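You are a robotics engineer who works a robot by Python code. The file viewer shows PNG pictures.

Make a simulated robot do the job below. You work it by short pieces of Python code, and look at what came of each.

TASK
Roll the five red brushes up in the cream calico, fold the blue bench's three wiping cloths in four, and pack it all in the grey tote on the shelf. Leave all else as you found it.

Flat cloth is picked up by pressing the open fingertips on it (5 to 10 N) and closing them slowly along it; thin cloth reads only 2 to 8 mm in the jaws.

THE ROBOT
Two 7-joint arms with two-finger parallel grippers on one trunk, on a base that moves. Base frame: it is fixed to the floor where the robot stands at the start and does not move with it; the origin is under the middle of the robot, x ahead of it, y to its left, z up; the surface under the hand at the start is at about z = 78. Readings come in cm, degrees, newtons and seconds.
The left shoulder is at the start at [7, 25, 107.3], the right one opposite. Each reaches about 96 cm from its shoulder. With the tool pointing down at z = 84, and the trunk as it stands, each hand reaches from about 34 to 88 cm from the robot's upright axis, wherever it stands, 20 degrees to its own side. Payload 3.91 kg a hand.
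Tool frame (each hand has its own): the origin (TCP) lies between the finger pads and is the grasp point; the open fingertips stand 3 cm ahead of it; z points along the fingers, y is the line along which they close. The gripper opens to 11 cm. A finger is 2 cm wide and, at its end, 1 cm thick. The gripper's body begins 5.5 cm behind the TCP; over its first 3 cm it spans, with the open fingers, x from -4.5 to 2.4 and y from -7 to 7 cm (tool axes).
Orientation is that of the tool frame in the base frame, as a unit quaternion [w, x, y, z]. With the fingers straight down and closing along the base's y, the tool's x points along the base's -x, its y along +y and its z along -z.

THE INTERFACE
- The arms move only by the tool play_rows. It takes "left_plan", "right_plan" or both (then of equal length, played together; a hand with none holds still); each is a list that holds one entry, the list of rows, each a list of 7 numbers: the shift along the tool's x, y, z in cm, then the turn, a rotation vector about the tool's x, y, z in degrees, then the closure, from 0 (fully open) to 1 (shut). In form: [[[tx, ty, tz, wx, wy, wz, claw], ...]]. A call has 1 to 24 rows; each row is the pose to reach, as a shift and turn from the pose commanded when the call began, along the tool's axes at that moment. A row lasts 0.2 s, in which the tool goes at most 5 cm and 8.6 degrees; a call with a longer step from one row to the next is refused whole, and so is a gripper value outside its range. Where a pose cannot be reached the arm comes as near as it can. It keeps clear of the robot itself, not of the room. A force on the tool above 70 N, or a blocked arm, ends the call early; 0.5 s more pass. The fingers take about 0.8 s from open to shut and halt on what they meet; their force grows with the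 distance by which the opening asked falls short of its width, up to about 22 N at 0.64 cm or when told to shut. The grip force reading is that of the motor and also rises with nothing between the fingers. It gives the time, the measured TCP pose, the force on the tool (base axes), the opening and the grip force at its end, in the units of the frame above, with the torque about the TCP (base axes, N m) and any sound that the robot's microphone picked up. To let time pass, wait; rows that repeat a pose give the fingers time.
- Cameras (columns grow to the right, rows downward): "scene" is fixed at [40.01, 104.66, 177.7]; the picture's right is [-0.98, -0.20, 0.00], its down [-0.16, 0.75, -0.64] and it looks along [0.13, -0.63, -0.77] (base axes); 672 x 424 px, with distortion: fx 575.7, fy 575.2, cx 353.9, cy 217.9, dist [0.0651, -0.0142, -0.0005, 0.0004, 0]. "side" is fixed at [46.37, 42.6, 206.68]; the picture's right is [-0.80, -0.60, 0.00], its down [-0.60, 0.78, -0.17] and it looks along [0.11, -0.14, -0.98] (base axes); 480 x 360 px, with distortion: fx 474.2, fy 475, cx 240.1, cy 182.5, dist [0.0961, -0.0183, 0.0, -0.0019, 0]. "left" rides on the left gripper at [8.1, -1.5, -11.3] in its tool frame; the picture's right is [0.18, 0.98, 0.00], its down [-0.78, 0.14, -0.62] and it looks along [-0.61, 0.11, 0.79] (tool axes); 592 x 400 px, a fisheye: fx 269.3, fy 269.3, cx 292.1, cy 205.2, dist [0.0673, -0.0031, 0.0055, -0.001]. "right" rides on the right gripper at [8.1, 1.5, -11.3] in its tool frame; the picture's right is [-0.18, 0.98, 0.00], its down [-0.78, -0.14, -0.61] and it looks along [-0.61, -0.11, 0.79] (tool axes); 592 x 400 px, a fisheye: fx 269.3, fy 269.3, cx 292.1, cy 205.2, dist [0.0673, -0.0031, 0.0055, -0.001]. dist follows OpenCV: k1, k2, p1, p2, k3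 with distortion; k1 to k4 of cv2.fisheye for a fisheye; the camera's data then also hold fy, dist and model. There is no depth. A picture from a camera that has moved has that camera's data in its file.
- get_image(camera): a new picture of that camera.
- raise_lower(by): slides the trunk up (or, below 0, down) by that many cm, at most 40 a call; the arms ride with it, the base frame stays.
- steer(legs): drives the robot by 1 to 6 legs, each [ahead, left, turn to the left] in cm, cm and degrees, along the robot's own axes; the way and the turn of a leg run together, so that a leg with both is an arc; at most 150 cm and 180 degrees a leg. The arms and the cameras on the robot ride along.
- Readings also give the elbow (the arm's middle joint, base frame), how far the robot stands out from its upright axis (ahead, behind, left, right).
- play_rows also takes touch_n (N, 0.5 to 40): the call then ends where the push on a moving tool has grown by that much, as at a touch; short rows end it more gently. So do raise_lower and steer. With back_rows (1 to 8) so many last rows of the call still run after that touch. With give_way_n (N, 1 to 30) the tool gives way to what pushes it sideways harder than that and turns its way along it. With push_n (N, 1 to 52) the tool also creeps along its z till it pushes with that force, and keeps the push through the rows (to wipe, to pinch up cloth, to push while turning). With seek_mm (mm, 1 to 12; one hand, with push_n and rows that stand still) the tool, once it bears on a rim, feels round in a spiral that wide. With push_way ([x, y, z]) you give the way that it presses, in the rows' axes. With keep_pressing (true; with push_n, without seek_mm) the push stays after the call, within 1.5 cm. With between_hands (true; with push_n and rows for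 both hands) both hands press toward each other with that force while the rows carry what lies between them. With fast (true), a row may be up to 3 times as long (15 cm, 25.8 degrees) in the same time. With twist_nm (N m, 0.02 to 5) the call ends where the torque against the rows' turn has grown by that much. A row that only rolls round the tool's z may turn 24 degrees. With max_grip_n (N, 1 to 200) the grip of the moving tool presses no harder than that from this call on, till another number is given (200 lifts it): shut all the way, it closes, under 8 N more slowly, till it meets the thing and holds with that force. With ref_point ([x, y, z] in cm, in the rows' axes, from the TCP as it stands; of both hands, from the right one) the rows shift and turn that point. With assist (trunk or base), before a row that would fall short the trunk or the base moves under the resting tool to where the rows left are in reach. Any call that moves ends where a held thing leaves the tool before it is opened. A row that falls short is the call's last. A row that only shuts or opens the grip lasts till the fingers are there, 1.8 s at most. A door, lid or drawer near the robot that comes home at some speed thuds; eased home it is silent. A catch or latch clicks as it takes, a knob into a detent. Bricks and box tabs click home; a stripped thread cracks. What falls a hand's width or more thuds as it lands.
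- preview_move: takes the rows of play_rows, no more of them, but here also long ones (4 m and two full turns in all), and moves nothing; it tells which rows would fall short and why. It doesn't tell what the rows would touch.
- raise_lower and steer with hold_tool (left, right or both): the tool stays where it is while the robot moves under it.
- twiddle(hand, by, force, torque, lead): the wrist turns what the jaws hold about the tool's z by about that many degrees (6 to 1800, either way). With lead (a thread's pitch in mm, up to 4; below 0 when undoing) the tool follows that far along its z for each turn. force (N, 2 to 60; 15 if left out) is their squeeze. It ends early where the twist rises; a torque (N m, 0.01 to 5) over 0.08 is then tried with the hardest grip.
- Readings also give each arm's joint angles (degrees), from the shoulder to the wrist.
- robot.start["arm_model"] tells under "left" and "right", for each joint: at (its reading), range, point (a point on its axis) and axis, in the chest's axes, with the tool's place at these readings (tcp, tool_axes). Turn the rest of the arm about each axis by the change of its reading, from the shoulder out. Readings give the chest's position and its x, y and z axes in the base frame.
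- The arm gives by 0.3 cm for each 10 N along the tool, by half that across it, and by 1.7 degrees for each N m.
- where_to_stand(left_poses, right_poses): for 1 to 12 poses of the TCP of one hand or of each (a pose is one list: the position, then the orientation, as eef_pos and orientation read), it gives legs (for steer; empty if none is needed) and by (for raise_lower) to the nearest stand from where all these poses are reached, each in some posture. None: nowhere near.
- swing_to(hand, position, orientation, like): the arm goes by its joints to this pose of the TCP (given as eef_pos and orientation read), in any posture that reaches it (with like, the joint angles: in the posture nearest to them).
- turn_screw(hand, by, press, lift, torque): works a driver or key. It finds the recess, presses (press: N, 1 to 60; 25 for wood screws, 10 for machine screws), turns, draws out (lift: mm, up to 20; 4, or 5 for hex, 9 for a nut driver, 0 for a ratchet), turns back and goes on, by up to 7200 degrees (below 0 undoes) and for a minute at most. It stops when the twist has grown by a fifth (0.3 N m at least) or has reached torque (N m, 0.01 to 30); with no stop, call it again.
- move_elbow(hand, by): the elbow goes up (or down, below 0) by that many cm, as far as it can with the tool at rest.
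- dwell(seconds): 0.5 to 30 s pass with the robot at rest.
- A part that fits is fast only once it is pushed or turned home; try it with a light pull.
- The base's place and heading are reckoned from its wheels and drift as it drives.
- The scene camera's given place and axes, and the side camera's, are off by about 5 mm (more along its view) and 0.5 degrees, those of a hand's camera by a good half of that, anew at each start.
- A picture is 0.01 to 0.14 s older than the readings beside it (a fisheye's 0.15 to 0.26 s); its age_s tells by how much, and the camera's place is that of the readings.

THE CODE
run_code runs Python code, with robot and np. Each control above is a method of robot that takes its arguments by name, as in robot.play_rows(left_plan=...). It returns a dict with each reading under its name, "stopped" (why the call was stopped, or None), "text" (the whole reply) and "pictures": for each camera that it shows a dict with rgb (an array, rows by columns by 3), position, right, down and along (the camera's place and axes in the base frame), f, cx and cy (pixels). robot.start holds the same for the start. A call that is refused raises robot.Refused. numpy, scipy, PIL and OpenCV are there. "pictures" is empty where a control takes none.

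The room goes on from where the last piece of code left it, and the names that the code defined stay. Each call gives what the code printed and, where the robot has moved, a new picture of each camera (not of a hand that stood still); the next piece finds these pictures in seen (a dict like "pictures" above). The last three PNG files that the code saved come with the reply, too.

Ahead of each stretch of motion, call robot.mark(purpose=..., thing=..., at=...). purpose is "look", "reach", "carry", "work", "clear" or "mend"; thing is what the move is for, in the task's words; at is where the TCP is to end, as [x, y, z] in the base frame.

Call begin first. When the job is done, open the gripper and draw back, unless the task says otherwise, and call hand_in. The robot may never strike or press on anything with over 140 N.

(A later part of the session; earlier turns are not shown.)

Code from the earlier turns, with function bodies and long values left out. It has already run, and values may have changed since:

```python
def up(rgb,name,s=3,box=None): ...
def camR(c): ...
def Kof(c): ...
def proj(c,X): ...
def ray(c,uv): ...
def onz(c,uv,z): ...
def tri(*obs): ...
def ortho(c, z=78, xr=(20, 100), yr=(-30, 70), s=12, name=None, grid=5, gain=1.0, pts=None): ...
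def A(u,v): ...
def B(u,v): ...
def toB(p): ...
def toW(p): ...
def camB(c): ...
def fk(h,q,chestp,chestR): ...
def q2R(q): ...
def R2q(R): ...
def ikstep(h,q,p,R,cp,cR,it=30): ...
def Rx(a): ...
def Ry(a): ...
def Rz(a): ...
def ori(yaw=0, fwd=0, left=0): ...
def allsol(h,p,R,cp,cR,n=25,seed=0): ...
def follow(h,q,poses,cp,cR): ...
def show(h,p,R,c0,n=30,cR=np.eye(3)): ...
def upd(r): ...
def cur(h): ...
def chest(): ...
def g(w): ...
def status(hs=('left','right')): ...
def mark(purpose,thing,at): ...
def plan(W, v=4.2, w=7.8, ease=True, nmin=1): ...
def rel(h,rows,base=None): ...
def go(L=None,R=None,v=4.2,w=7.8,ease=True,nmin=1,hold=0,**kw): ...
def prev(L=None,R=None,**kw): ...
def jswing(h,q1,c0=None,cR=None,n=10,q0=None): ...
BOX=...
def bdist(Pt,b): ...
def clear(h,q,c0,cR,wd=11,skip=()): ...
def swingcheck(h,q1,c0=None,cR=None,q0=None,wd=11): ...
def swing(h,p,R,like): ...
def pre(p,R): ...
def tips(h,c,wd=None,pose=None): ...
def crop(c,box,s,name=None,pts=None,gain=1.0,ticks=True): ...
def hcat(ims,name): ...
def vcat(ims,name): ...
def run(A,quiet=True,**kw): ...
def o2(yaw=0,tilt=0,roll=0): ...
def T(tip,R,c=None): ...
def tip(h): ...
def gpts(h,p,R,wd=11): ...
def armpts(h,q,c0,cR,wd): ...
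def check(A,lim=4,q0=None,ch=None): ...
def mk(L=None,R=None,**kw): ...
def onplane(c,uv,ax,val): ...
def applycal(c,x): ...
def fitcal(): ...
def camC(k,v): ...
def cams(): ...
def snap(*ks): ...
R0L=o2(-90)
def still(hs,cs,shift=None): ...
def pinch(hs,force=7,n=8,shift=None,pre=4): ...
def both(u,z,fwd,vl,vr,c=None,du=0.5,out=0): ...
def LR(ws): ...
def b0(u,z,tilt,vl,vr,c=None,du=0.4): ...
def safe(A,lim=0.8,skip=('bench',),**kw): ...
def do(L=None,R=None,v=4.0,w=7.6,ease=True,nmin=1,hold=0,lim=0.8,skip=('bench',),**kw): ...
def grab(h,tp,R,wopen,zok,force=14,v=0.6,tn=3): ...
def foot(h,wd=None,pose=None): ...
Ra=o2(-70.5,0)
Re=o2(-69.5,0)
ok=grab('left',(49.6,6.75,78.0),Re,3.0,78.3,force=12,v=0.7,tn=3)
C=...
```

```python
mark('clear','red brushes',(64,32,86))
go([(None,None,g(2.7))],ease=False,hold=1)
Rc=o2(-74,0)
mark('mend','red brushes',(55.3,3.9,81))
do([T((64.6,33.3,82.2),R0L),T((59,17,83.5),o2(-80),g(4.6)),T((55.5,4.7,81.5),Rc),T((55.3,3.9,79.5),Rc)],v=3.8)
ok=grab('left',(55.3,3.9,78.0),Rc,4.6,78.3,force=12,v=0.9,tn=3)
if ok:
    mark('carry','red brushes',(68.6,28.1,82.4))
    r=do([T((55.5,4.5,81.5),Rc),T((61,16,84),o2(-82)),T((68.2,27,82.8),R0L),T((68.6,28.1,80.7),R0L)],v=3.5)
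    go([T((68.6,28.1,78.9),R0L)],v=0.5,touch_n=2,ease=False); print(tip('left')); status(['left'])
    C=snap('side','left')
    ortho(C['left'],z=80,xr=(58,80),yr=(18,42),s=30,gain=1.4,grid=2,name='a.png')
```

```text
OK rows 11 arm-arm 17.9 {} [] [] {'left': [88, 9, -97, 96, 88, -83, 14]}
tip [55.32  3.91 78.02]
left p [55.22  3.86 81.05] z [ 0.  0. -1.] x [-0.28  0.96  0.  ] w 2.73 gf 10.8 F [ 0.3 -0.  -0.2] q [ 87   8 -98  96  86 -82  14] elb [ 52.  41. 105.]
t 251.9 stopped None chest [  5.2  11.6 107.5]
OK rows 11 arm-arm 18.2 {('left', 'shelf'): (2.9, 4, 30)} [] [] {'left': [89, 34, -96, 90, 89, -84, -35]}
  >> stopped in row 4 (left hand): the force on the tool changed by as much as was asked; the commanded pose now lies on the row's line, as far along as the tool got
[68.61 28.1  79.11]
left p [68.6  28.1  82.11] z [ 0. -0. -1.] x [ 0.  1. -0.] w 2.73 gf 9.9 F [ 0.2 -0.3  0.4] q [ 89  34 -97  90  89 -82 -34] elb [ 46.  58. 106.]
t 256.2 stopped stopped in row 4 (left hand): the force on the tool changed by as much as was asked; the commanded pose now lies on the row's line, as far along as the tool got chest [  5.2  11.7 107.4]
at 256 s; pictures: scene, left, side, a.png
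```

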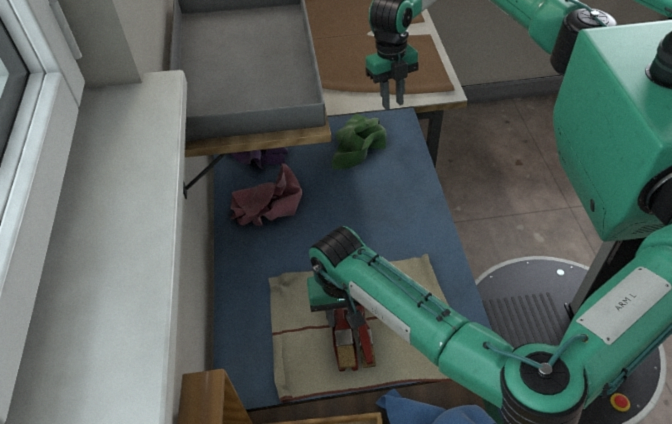

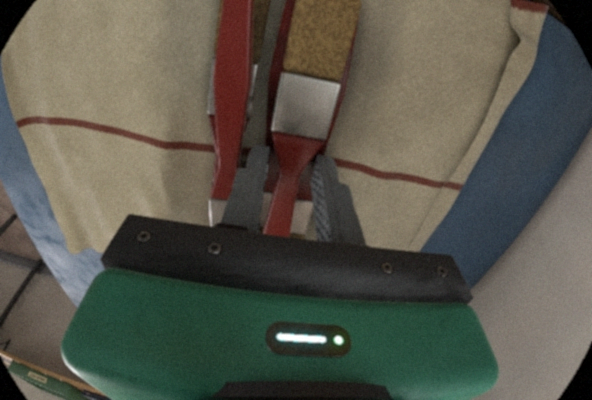

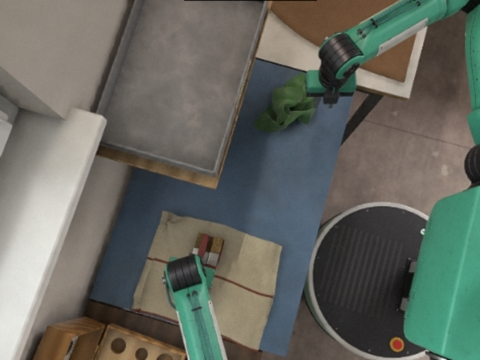

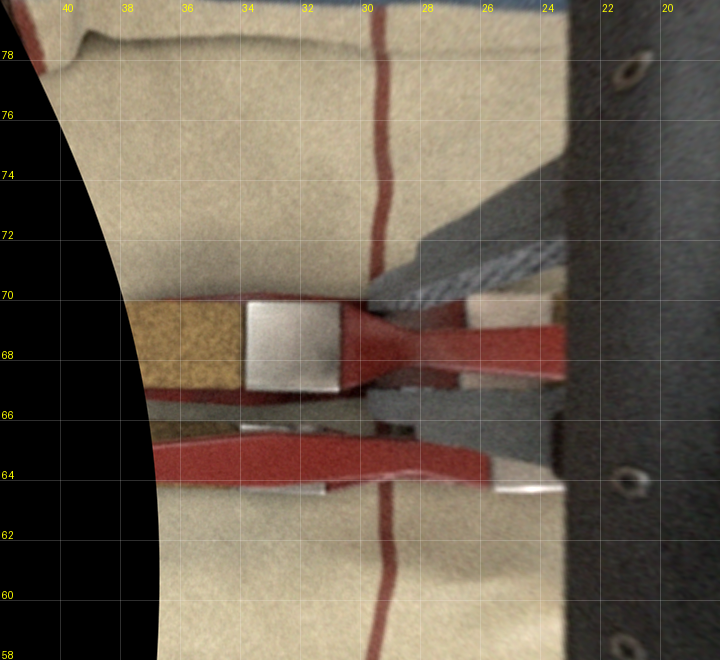

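```python
mark('clear','red brushes',(70,30,86))
go([T((68.85,28.1,79.15),R0L,g(3.4))],ease=False,hold=1)
R5=o2(0,5)
mark('reach','cream calico',(81.5,38.6,81))
Lw=[T((69,28.3,82.2),R0L),T((74,33,83.5),o2(-55,3),g(2.7)),T((80,38,82),o2(-10,5)),T((81.7,38.6,79.8),R5)]
Rw=[T((52,-16,86.5),o2(80,12)),T((63,0,82.5),o2(40,22),g(2.7)),T((76,14,80.8),o2(8,18)),T((82.1,18.0,80.0),R5)]
do(Lw,Rw); status()
C=snap()
hcat([ortho(C['left'],z=78.15,xr=(72,88),yr=(30,46),s=40,gain=1.7,grid=1,pts=foot('left')),ortho(C['right'],z=78.4,xr=(72,88),yr=(10,26),s=40,gain=1.7,grid=1,pts=foot('right'))],'a.png')
ortho(C['side'],z=79.5,xr=(44,84),yr=(8,46),s=20,gain=1.4,grid=2,name='b.png')
```

```text
OK rows 19 arm-arm 9.4 {('right', 'shelf'): (1.6, 18, 34), ('right', 'brL2'): (2.5, 17, 32)} [] [] {'left': [88, 31, -96, 62, 89, -79, 31], 'right': [84, -11, -87, 29, 80, -84, 40]}
left p [81.45 38.57 82.73] z [ 0.09 -0.01 -1.  ] x [-1.    0.01 -0.09] w 2.81 gf 0.0 F [ 0.4 -0.   0.2] q [ 88  32 -94  63  88 -79  31] elb [ 47.  56. 106.]
right p [81.85 17.96 83.13] z [ 0.09 -0.   -1.  ] x [-1.   -0.   -0.09] w 2.56 gf 0.1 F [ 0.1 -0.   0.3] q [ 84  -9 -85  34  78 -84  42] elb [ 51.  -5. 104.]
t 261.9 stopped None chest [  5.3  11.9 107.4]
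at 262 s; pictures: scene, right, left, side, a.png, b.png
```

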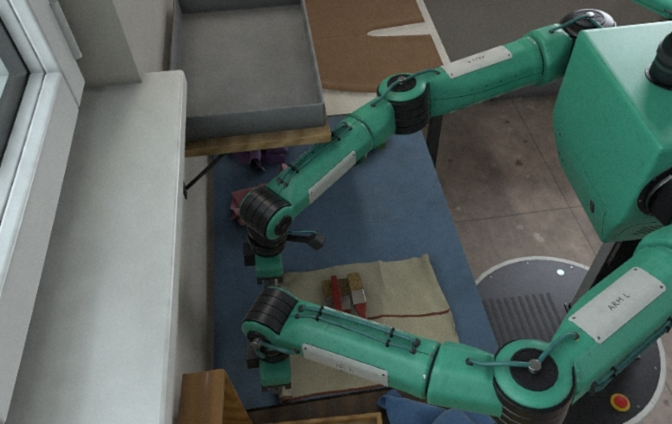

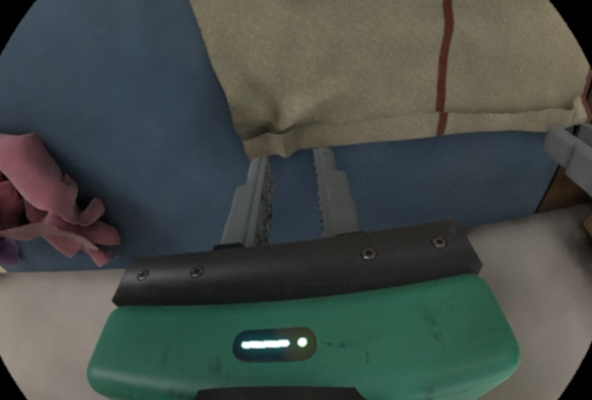

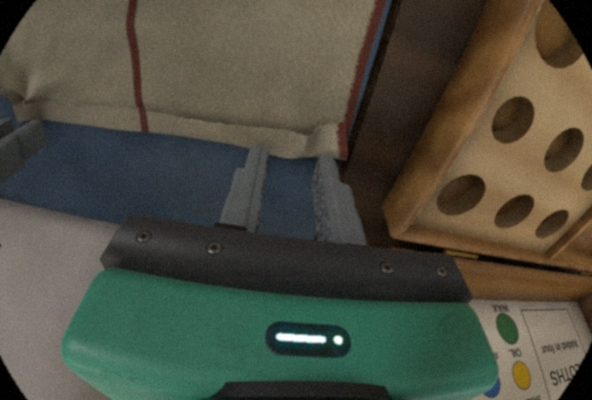

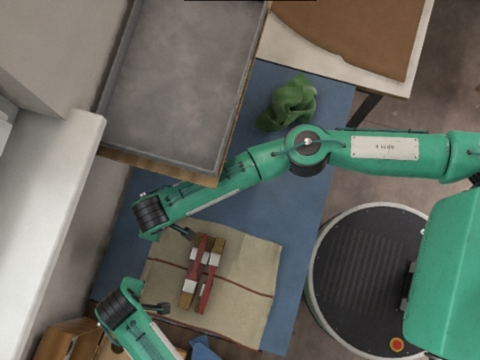

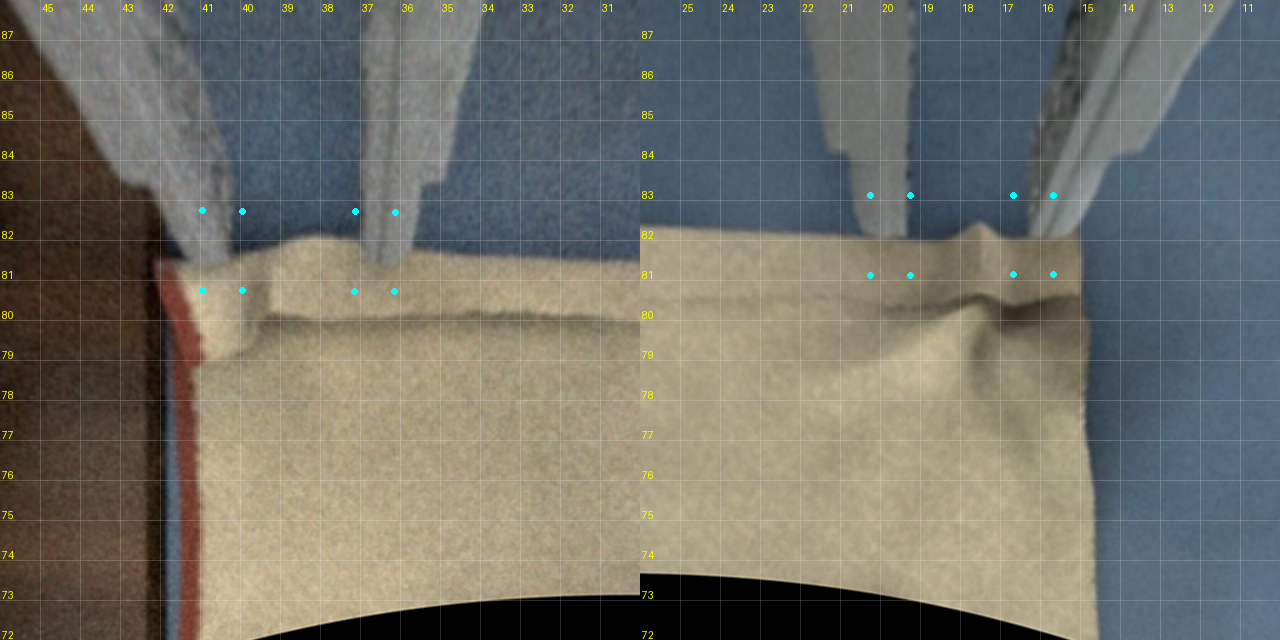

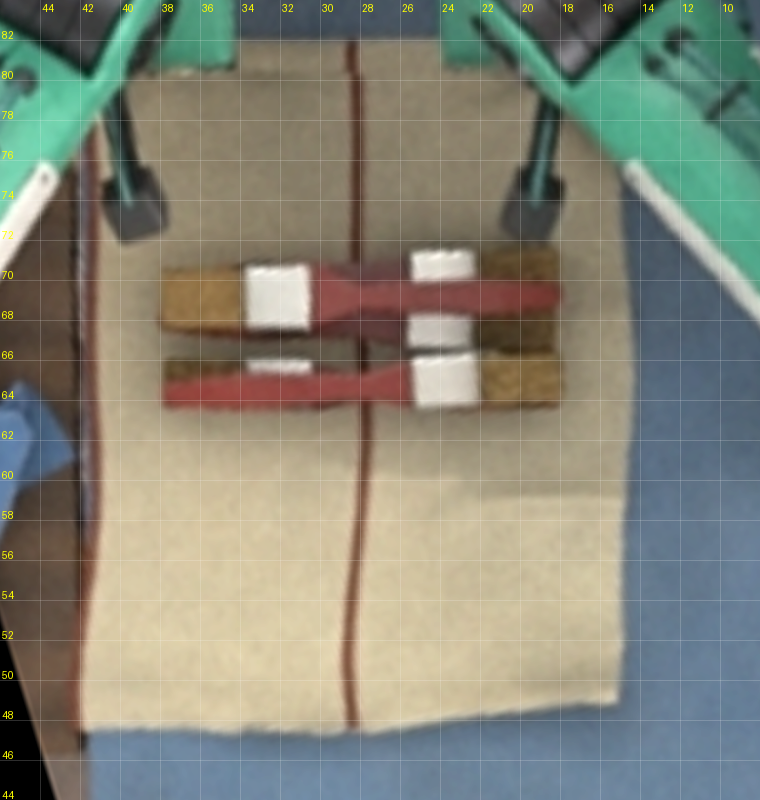

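```python
status()
C=snap('scene','side','left','right')
print(C.keys())
a=ortho(C['side'],78.3,(40,95),(5,55),14,'o_side.png')
```

```text
left p [81.45 38.57 82.73] z [ 0.09 -0.01 -1.  ] x [-1.    0.01 -0.09] w 2.81 gf 0.0 F [ 0.4 -0.   0.2] q [ 88  32 -94  63  88 -79  31] elb [ 47.  56. 106.]
right p [81.85 17.96 83.13] z [ 0.09 -0.   -1.  ] x [-1.   -0.   -0.09] w 2.56 gf 0.1 F [ 0.1 -0.   0.3] q [ 84  -9 -85  34  78 -84  42] elb [ 51.  -5. 104.]
t 261.9 stopped None chest [  5.3  11.9 107.4]
dict_keys(['scene', 'side', 'left', 'right'])
at 262 s; pictures: o_side.png
```

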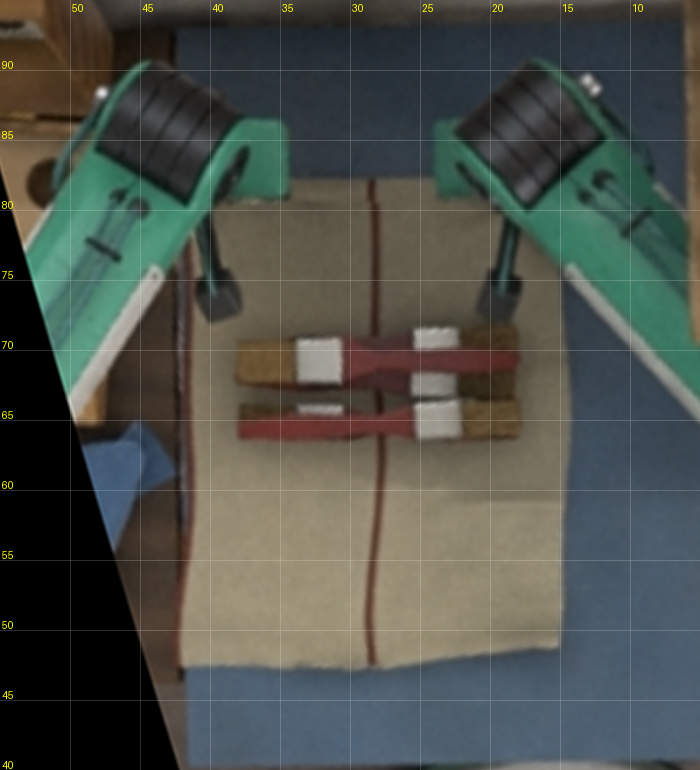

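```python
print(BOX)
from PIL import Image
hcat([Image.fromarray(C['left']['rgb']),Image.fromarray(C['right']['rgb'])],'h.png')
Image.fromarray(C['scene']['rgb']).resize((1344,848),Image.LANCZOS).save('sc.png')
```

```text
{'bench': ((40.7, -33.5, 74), (94, 42.5, 78)), 'shelf': ((66.8, -36, 109.4), (95, 10.4, 112)), 'tote': ((67.4, -31, 112), (95, 8.6, 116.6)), 'wall': ((94, -200, 0), (120, 200, 300)), 'sill': ((88.4, 5.2, 119), (120, 120, 123.5)), 'brown': ((46, 46.5, 70), (95, 110, 82.5)), 'lid': ((85, 46.5, 78), (95, 84, 106)), 'white': ((26, -130, 72), (95, -33.6, 79)), 'brL0': ((88, 3, 97), (95, 9, 110)), 'brR0': ((88, -33, 97), (95, -25, 110)), 'brL1': ((83, 3, 102), (95, 9, 110)), 'brR1': ((83, -33, 102), (95, -25, 110)), 'brL2': ((78, 3, 106), (95, 9, 110)), 'brR2': ((78, -33, 106), (95, -25, 110))}
at 262 s; pictures: h.png, sc.png
```

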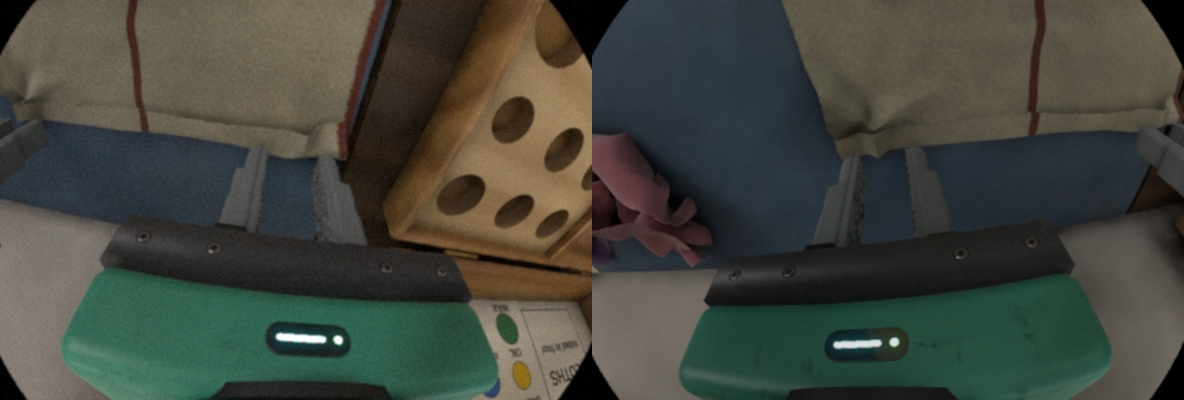

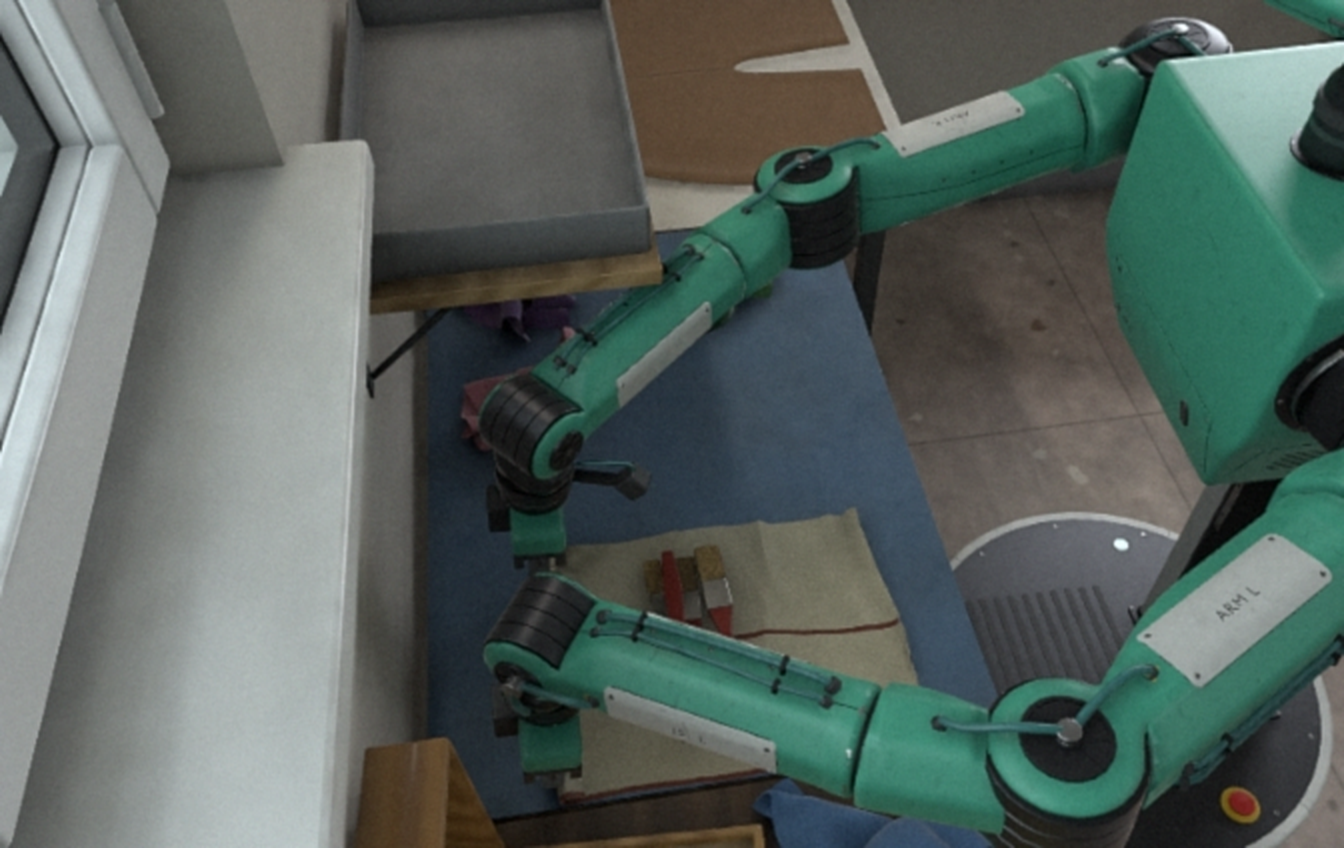

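```python
R5=o2(0,5)
mark('reach','cream calico',(81.4,38.6,81.2))
r=go([T((81.6,38.6,78.4),R5)],[T((82.0,18.0,78.7),R5)],v=1.0,touch_n=3,ease=False,max_grip_n=200)
print(tip('left').round(2),tip('right').round(2),r['stopped'])
mark('work','cream calico',(81.4,38.0,80.9))
r=pinch(['left','right'],n=4,pre=3,shift={'left':(0,-0.6,0),'right':(0,0.6,0)})
status(); print(tip('left').round(2),tip('right').round(2))
C=snap('left','right')
hcat([crop(C['left'],(170,70,410,250),3,gain=1.4),crop(C['right'],(170,70,410,250),3,gain=1.4)],'h.png')
```

```text
[81.54 38.62 78.42] [81.99 18.06 78.64] None
left p [81.42 38.05 80.93] z [ 0.09  0.01 -1.  ] x [-1.   -0.01 -0.09] w 0.17 gf 21.8 F [-0.1  1.6  7. ] q [ 86  31 -95  62  87 -78  33] elb [ 47.  55. 105.]
right p [81.77 18.58 81.36] z [ 0.08 -0.   -1.  ] x [-1.    0.   -0.08] w 0.19 gf 21.5 F [-0.1 -1.5  6.5] q [ 83 -11 -85  29  78 -83  40] elb [ 50.  -4. 103.]
t 265.1 stopped None chest [  5.2  11.8 107.8]
[81.69 38.06 77.94] [82.02 18.58 78.37]
at 265 s; pictures: scene, right, left, side, h.png
```

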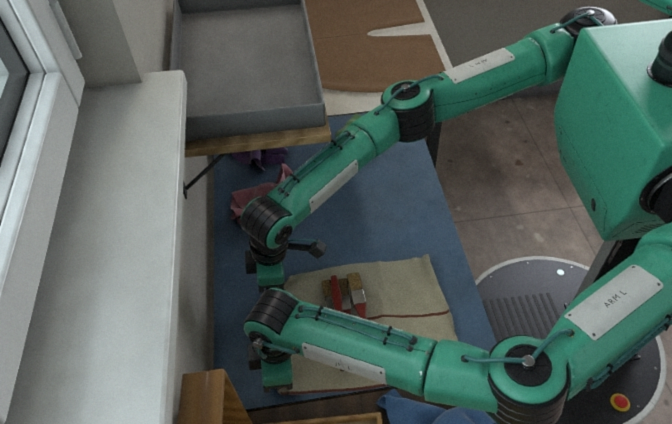

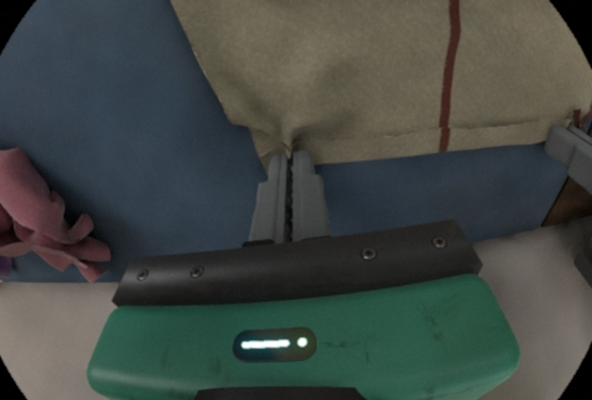

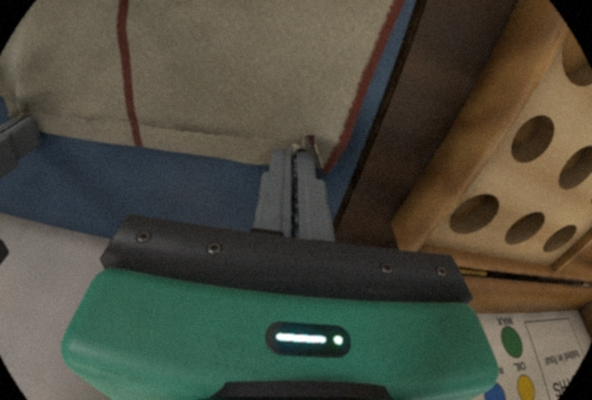

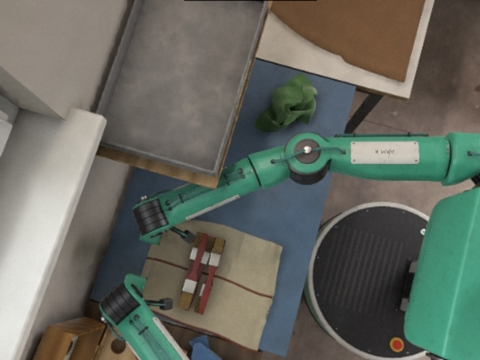

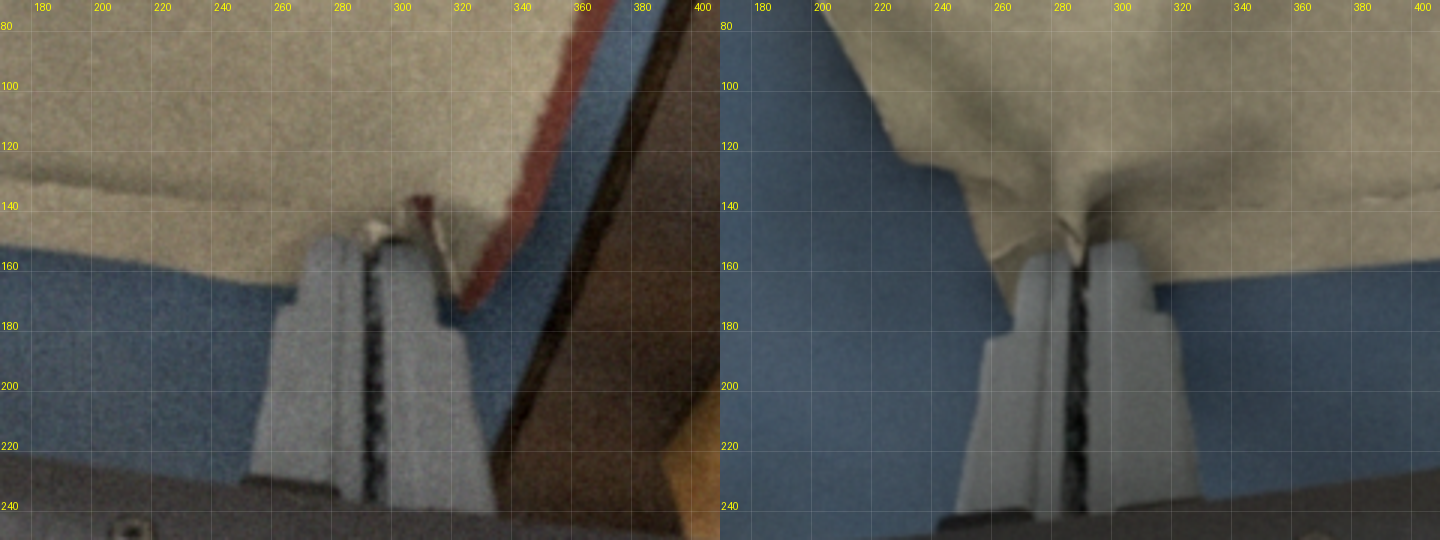

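```python
vl,vr=38.1,18.5
W=[b0(81.0,80.6,7,vl,vr),b0(78.5,84.3,12,vl,vr),b0(74.5,86.7,18,vl,vr),b0(70.5,87.2,24,vl,vr),b0(66.5,85.6,30,vl,vr)]
mark('work','roll the brushes in the calico',(65,28,88))
L,R=LR(W)
r=do(L,R,v=2.6)
status()
C=snap()
hcat([crop(C['left'],(100,20,480,280),2,gain=1.4),crop(C['right'],(100,20,480,280),2,gain=1.4)],'h.png')
crop(C['scene'],(250,230,470,410),5,'sc.png',gain=1.3);
```

```text
NOT OK rows 10 arm-arm 8.3 {('right', 'shelf'): (-1.7, 4, 33), ('right', 'tote'): (0.8, 4, 33)} [] [] {'left': [92, 57, -97, 117, 61, -71, 66], 'right': [88, 10, -92, 96, 58, -86, 88]}
Traceback (most recent call last):
  File "code84", line 6, in <module>
    r=do(L,R,v=2.6)
  File "code52", line 26, in do
    if not safe(A,lim,skip): raise RuntimeError('path check failed')
                             ^^^^^^^^^^^^^^^^^^^^^^^^^^^^^^^^^^^^^^^
RuntimeError: path check failed
at 265 s; pictures: none, as the robot has not moved
```

```python
for name,W in {
 'a':[b0(81.0,80.4,12,vl,vr),b0(78.5,83.5,25,vl,vr),b0(74.5,85.3,35,vl,vr),b0(70.5,85.5,38,vl,vr),b0(66.5,84.6,38,vl,vr)],
 'b':[b0(80.5,80.4,12,vl,vr),b0(77.5,82.8,25,vl,vr),b0(74,84,35,vl,vr),b0(70.5,84.3,40,vl,vr),b0(66.5,83.8,40,vl,vr)]}.items():
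    L,R=LR(W); A=mk(L,R,v=2.6,w=7.6); print(name); safe(A)
```

```text
a
OK rows 9 arm-arm 8.3 {('right', 'shelf'): (1.0, 2, 33)} [] [] {'left': [89, 59, -99, 121, 48, -67, 73], 'right': [88, 10, -96, 100, 48, -86, 94]}
b
OK rows 9 arm-arm 8.3 {('right', 'shelf'): (1.6, 2, 33)} [] [] {'left': [88, 59, -99, 122, 44, -66, 75], 'right': [87, 10, -97, 101, 45, -86, 96]}
at 265 s; pictures: none, as the robot has not moved
```

```python
W=[b0(80.6,80.4,12,vl,vr),b0(77.8,83.0,25,vl,vr),b0(74,84.5,35,vl,vr),b0(70.5,84.8,39,vl,vr),b0(66.5,84.2,39,vl,vr)]
L,R=LR(W)
r=do(L,R,v=2.4)
status()
C=snap()
hcat([crop(C['left'],(100,20,480,280),2,gain=1.4),crop(C['right'],(100,20,480,280),2,gain=1.4)],'h.png')
crop(C['scene'],(250,230,470,410),5,'sc.png',gain=1.3);
```

```text
OK rows 10 arm-arm 8.3 {('right', 'shelf'): (1.4, 2, 33)} [] [] {'left': [88, 59, -99, 122, 46, -67, 74], 'right': [87, 10, -97, 100, 47, -86, 95]}
left p [64.35 38.16 86.21] z [ 0.63 -0.   -0.78] x [-0.78  0.   -0.63] w 0.17 gf 21.9 F [ 0.1  0.1 -0.1] q [ 88  59 -97 122  46 -68  74] elb [ 34.  70. 106.]
right p [64.83 18.5  86.09] z [ 0.63  0.01 -0.78] x [-0.78  0.   -0.63] w 0.19 gf 22.0 F [-0.5  0.5  0.9] q [ 87  10 -96 101  46 -86  95] elb [ 51. -19. 105.]
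t 268.4 stopped None chest [  5.2  11.9 107.4]
at 269 s; pictures: scene, right, left, side, h.png, sc.png
```

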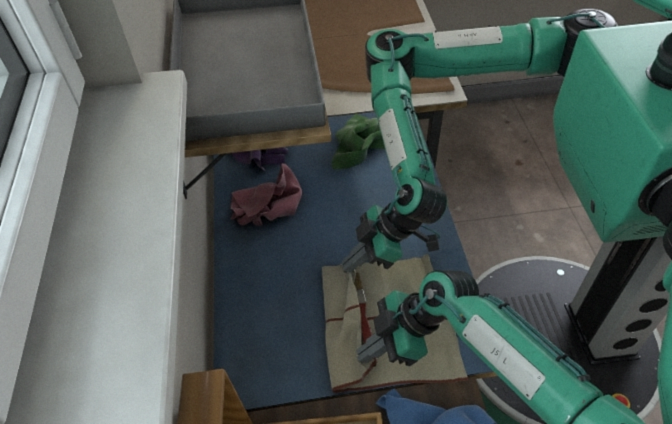

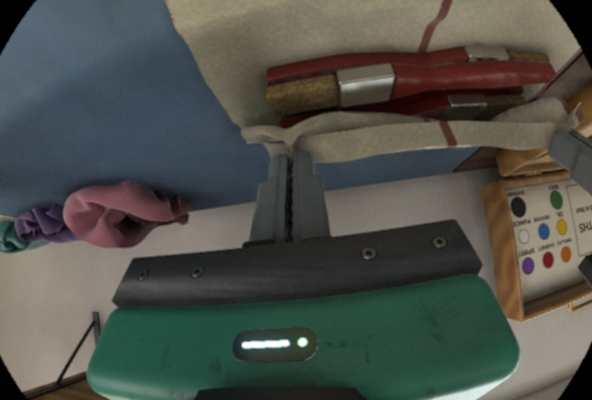

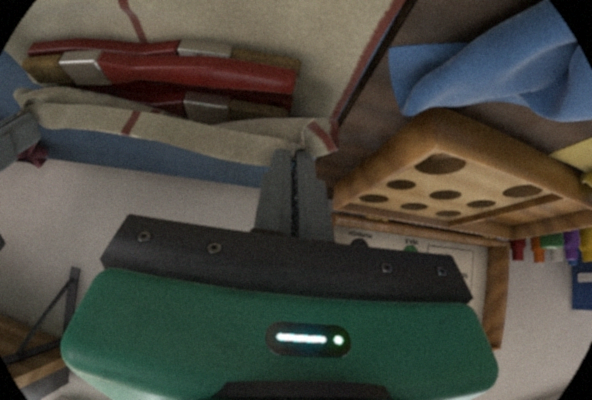

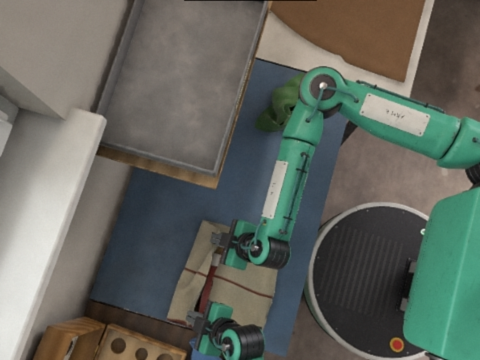

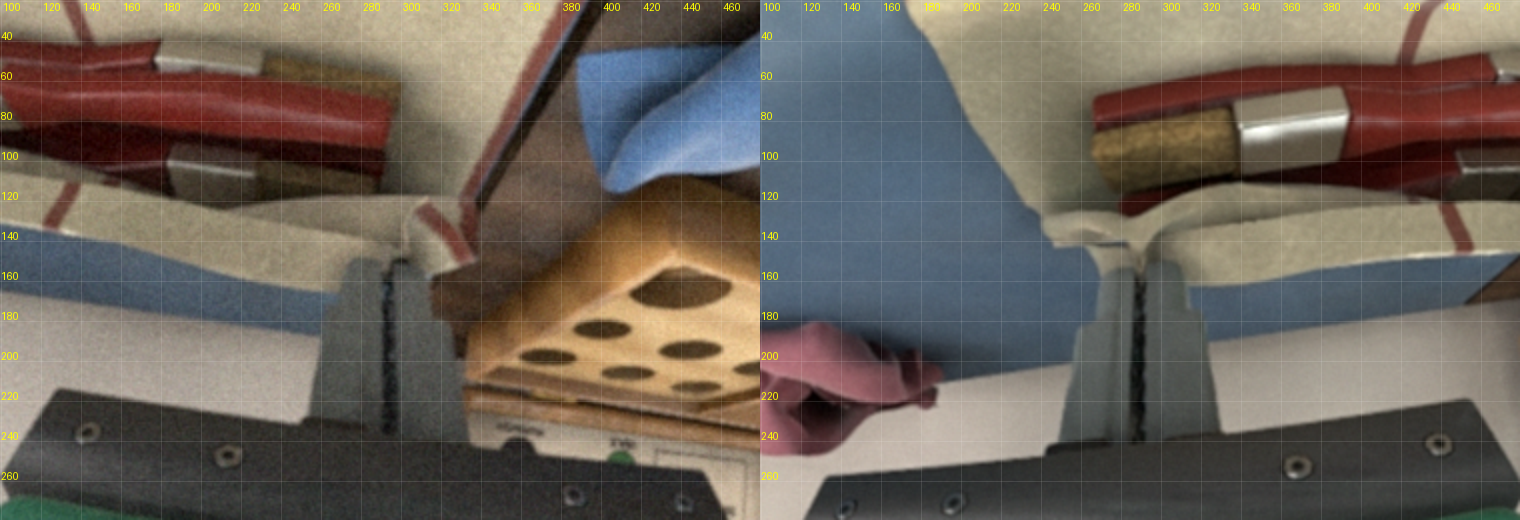

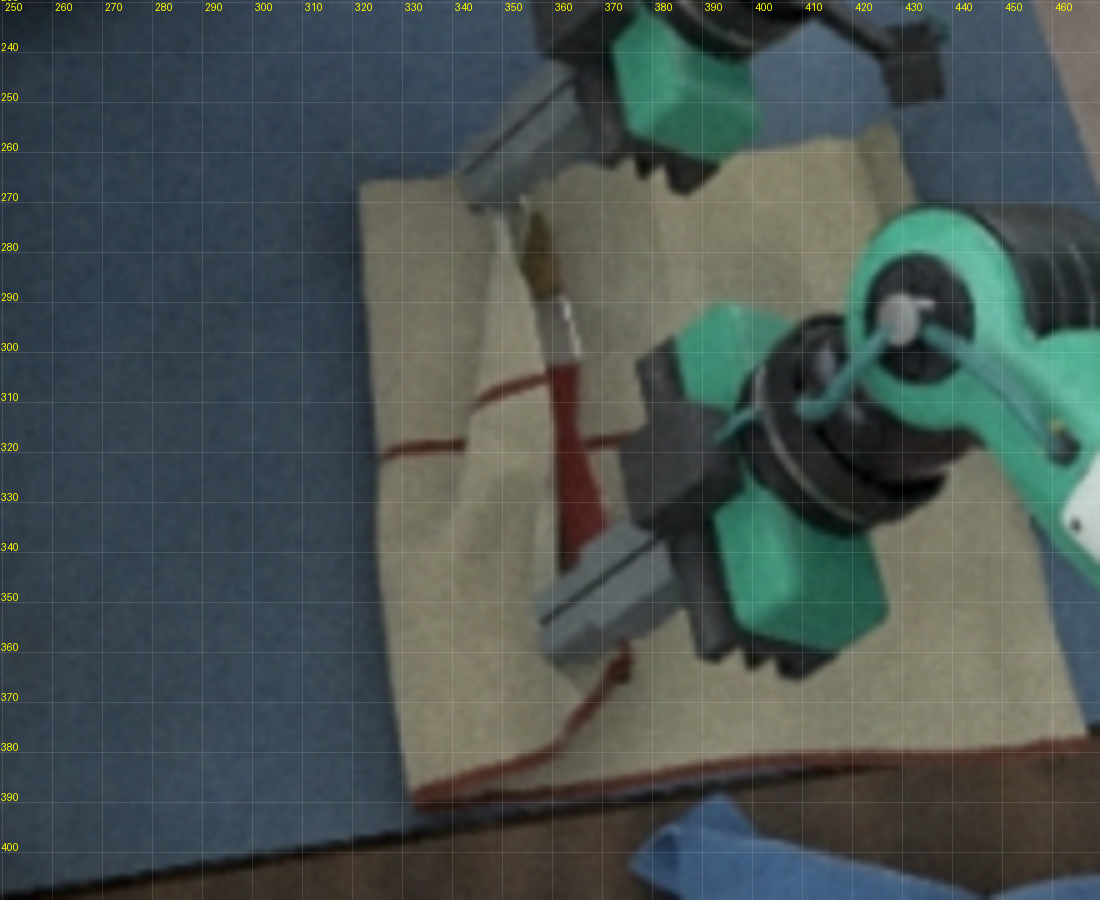

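```python
W=[b0(63.5,83.2,39,vl,vr),b0(61.3,81.4,39,vl,vr)]
L,R=LR(W)
r=do(L,R,v=1.6)
status()
C=snap()
hcat([crop(C['left'],(100,60,480,280),2,gain=1.4),crop(C['right'],(100,60,480,280),2,gain=1.4)],'h.png')
crop(C['scene'],(290,230,480,410),5,'sc.png',gain=1.3);
ortho(C['side'],80,(44,80),(8,48),20,'o_side.png',gain=1.3);
```

```text
OK rows 5 arm-arm 8.4 {} [] [] {'left': [84, 63, -99, 130, 40, -69, 79], 'right': [85, 9, -99, 108, 44, -90, 102]}
left p [59.21 38.09 83.68] z [ 0.63  0.   -0.77] x [-0.77  0.   -0.63] w 0.17 gf 22.3 F [-0.2 -0.5  0.2] q [  85   62 -100  130   39  -69   80] elb [ 32.  71. 105.]
right p [59.67 18.52 83.71] z [ 0.63 -0.   -0.77] x [-0.77 -0.   -0.63] w 0.19 gf 22.8 F [0.1 0.5 1.3] q [ 85   9 -99 108  43 -90 102] elb [ 51. -18. 104.]
t 270.1 stopped None chest [  5.2  11.9 107.5]
at 270 s; pictures: scene, right, left, side, h.png, sc.png, o_side.png
```

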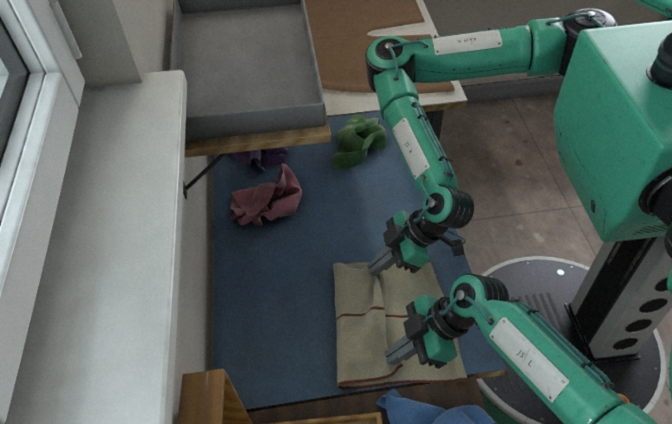

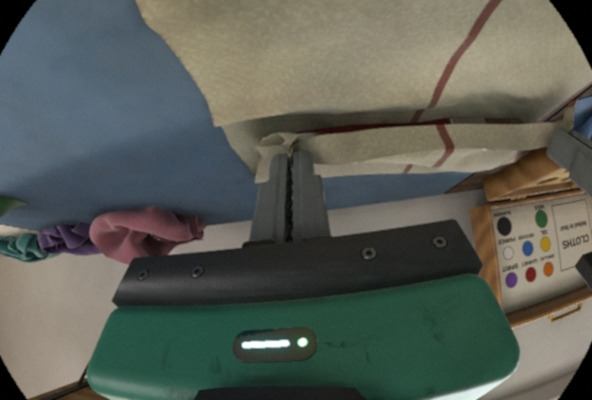

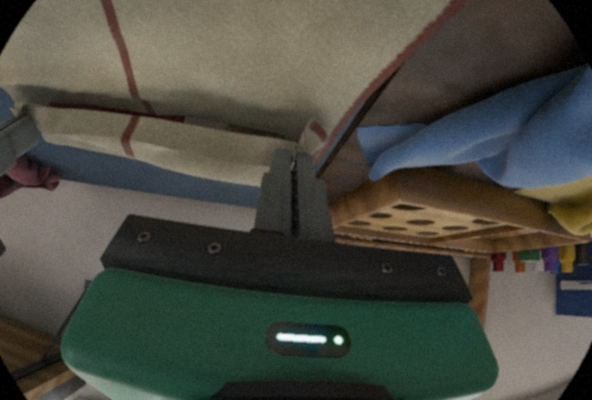

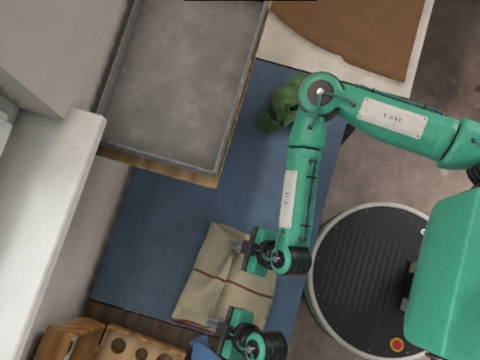

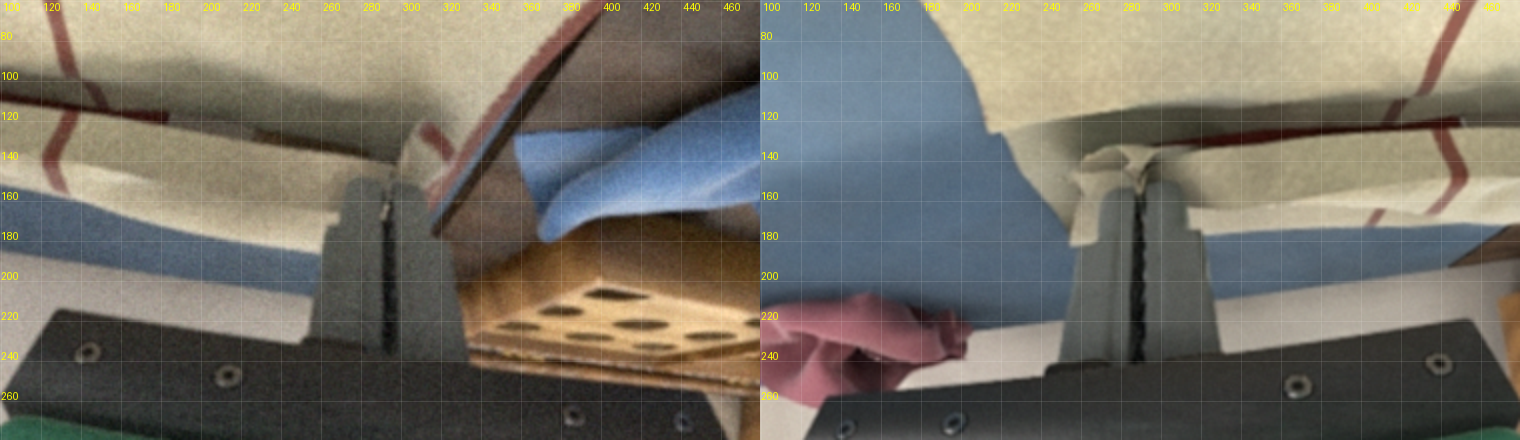

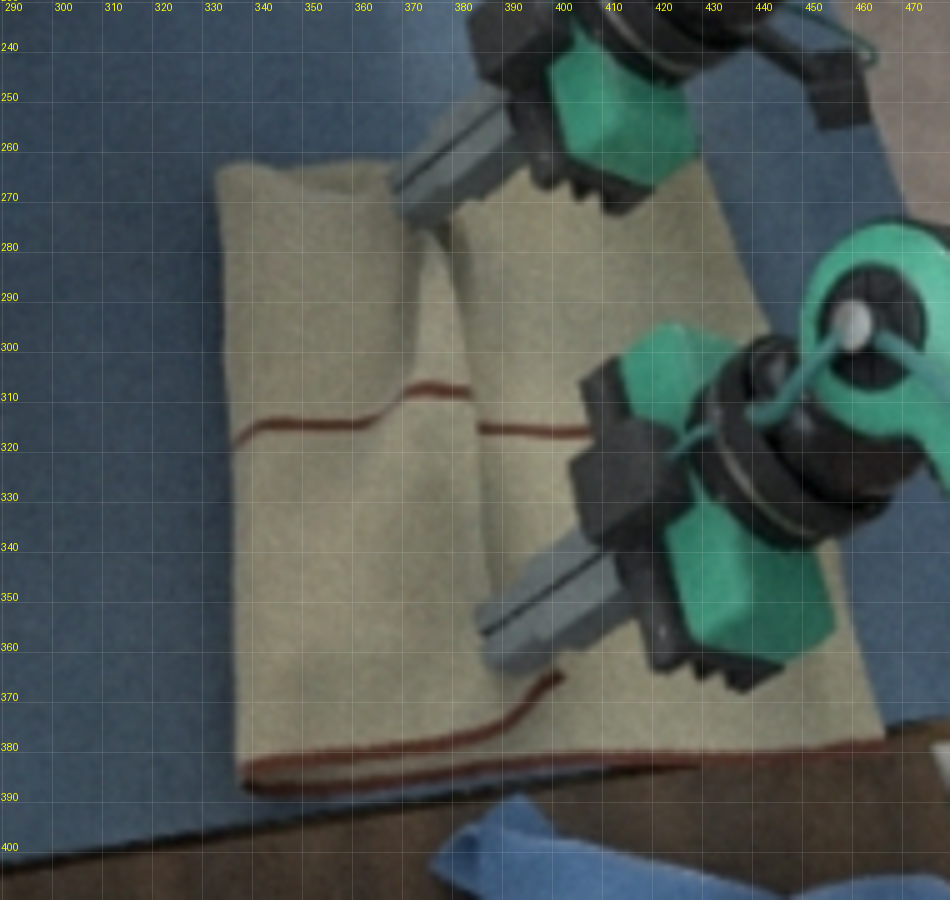

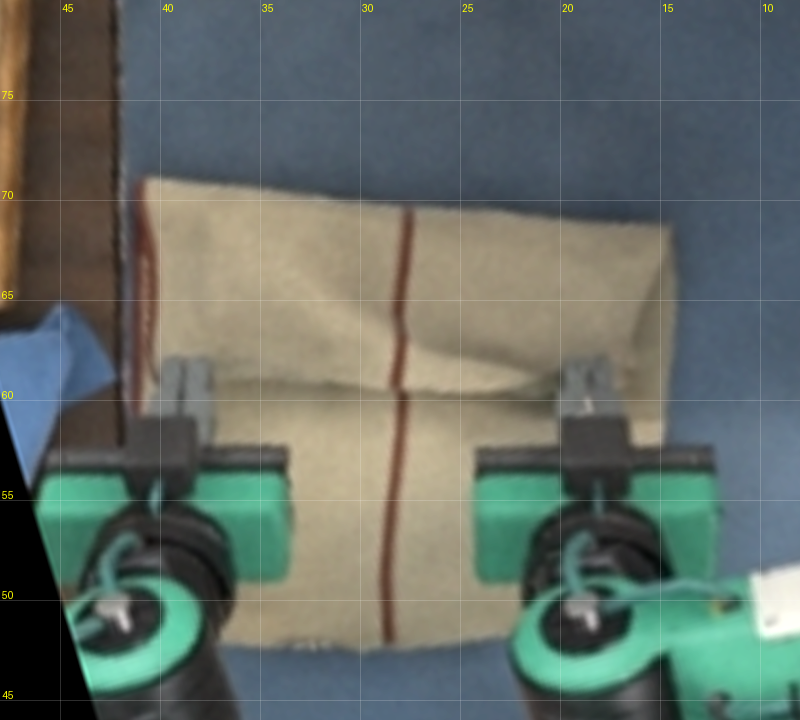

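```python
for cam,pts in {'right':[(305,129),(350,125),(400,121),(446,118)],'left':[(100,107),(140,112),(180,115),(225,124),(285,136)]}.items():
    print(cam,[onz(C[cam],p,78.4).round(1).tolist() for p in pts])
print([onz(C['right'],p,78.8).round(1).tolist() for p in [(212,125),(260,116),(330,110)]])
print(tip('left').round(2),tip('right').round(2))
```

```text
right [[62.5, 19.6, 78.4], [62.8, 22.7, 78.4], [63.1, 26.4, 78.4], [63.3, 30.1, 78.4]]
left [[61.5, 23.9, 78.4], [61.8, 27.1, 78.4], [61.8, 30.2, 78.4], [62.3, 33.3, 78.4], [62.8, 37.5, 78.4]]
[[59.2, 14.4, 78.8], [59.3, 17.3, 78.8], [59.9, 21.3, 78.8]]
[61.11 38.09 81.36] [61.57 18.51 81.39]
at 270 s; pictures: none, as the robot has not moved
```

```python
R39=o2(0,39)
r=do([T((61.4,vl,79.5),R39)],[T((61.0,vr,80.0),R39)],v=0.8,touch_n=4)
print(r['stopped']); status()
mark('clear','cream calico',(56,28,86))
r=go([(None,None,g(2.2))],[(None,None,g(2.2))],ease=False,hold=1)
R25=o2(0,22)
r=do([T((59.6,vl,81.4),o2(0,36),g(2.7)),T((56,38.6,84),R25)],[T((59.3,vr,81.9),o2(0,36),g(2.7)),T((56.4,18.2,84),R25)],v=2.5)
status()
C=snap()
hcat([crop(C['left'],(60,0,480,280),1.8,gain=1.2),crop(C['right'],(100,0,520,280),1.8,gain=1.2)],'h.png')
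crop(C['scene'],(290,230,480,410),5,'sc.png',gain=1.3);
ortho(C['side'],80,(44,80),(8,48),20,'o_side.png',gain=1.3);
```

```text
OK rows 4 arm-arm 8.3 {} [] [] {'left': [83, 62, -101, 128, 37, -67, 80], 'right': [84, 9, -100, 108, 42, -90, 103]}
None
left p [59.57 38.01 81.89] z [ 0.63  0.01 -0.78] x [-0.78 -0.   -0.63] w 0.17 gf 21.6 F [-0.2  0.3 -0.1] q [  83   62 -101  129   37  -69   81] elb [ 32.  71. 104.]
right p [59.02 18.51 82.34] z [ 0.63  0.   -0.78] x [-0.78  0.   -0.63] w 0.19 gf 22.2 F [0.2 0.6 1.4] q [  84   10 -100  109   42  -90  103] elb [ 51. -18. 103.]
t 271.7 stopped None chest [  5.2  11.9 107.5]
OK rows 4 arm-arm 8.3 {} [] [] {'left': [91, 64, -97, 130, 66, -77, 70], 'right': [85, 10, -90, 109, 63, -94, 97]}
left p [54.83 38.69 86.8 ] z [ 0.38 -0.01 -0.93] x [-0.93  0.   -0.38] w 2.67 gf 0.1 F [0.2 0.2 0.2] q [ 92  64 -97 131  66 -77  70] elb [ 31.  72. 108.]
right p [55.25 18.19 86.81] z [ 0.38  0.   -0.93] x [-0.93  0.   -0.38] w 2.69 gf 0.1 F [0.  0.1 0.3] q [ 85  11 -90 109  63 -94  98] elb [ 51. -19. 104.]
t 273.8 stopped None chest [  5.2  11.9 107.4]
at 274 s; pictures: scene, right, left, side, h.png, sc.png, o_side.png
```

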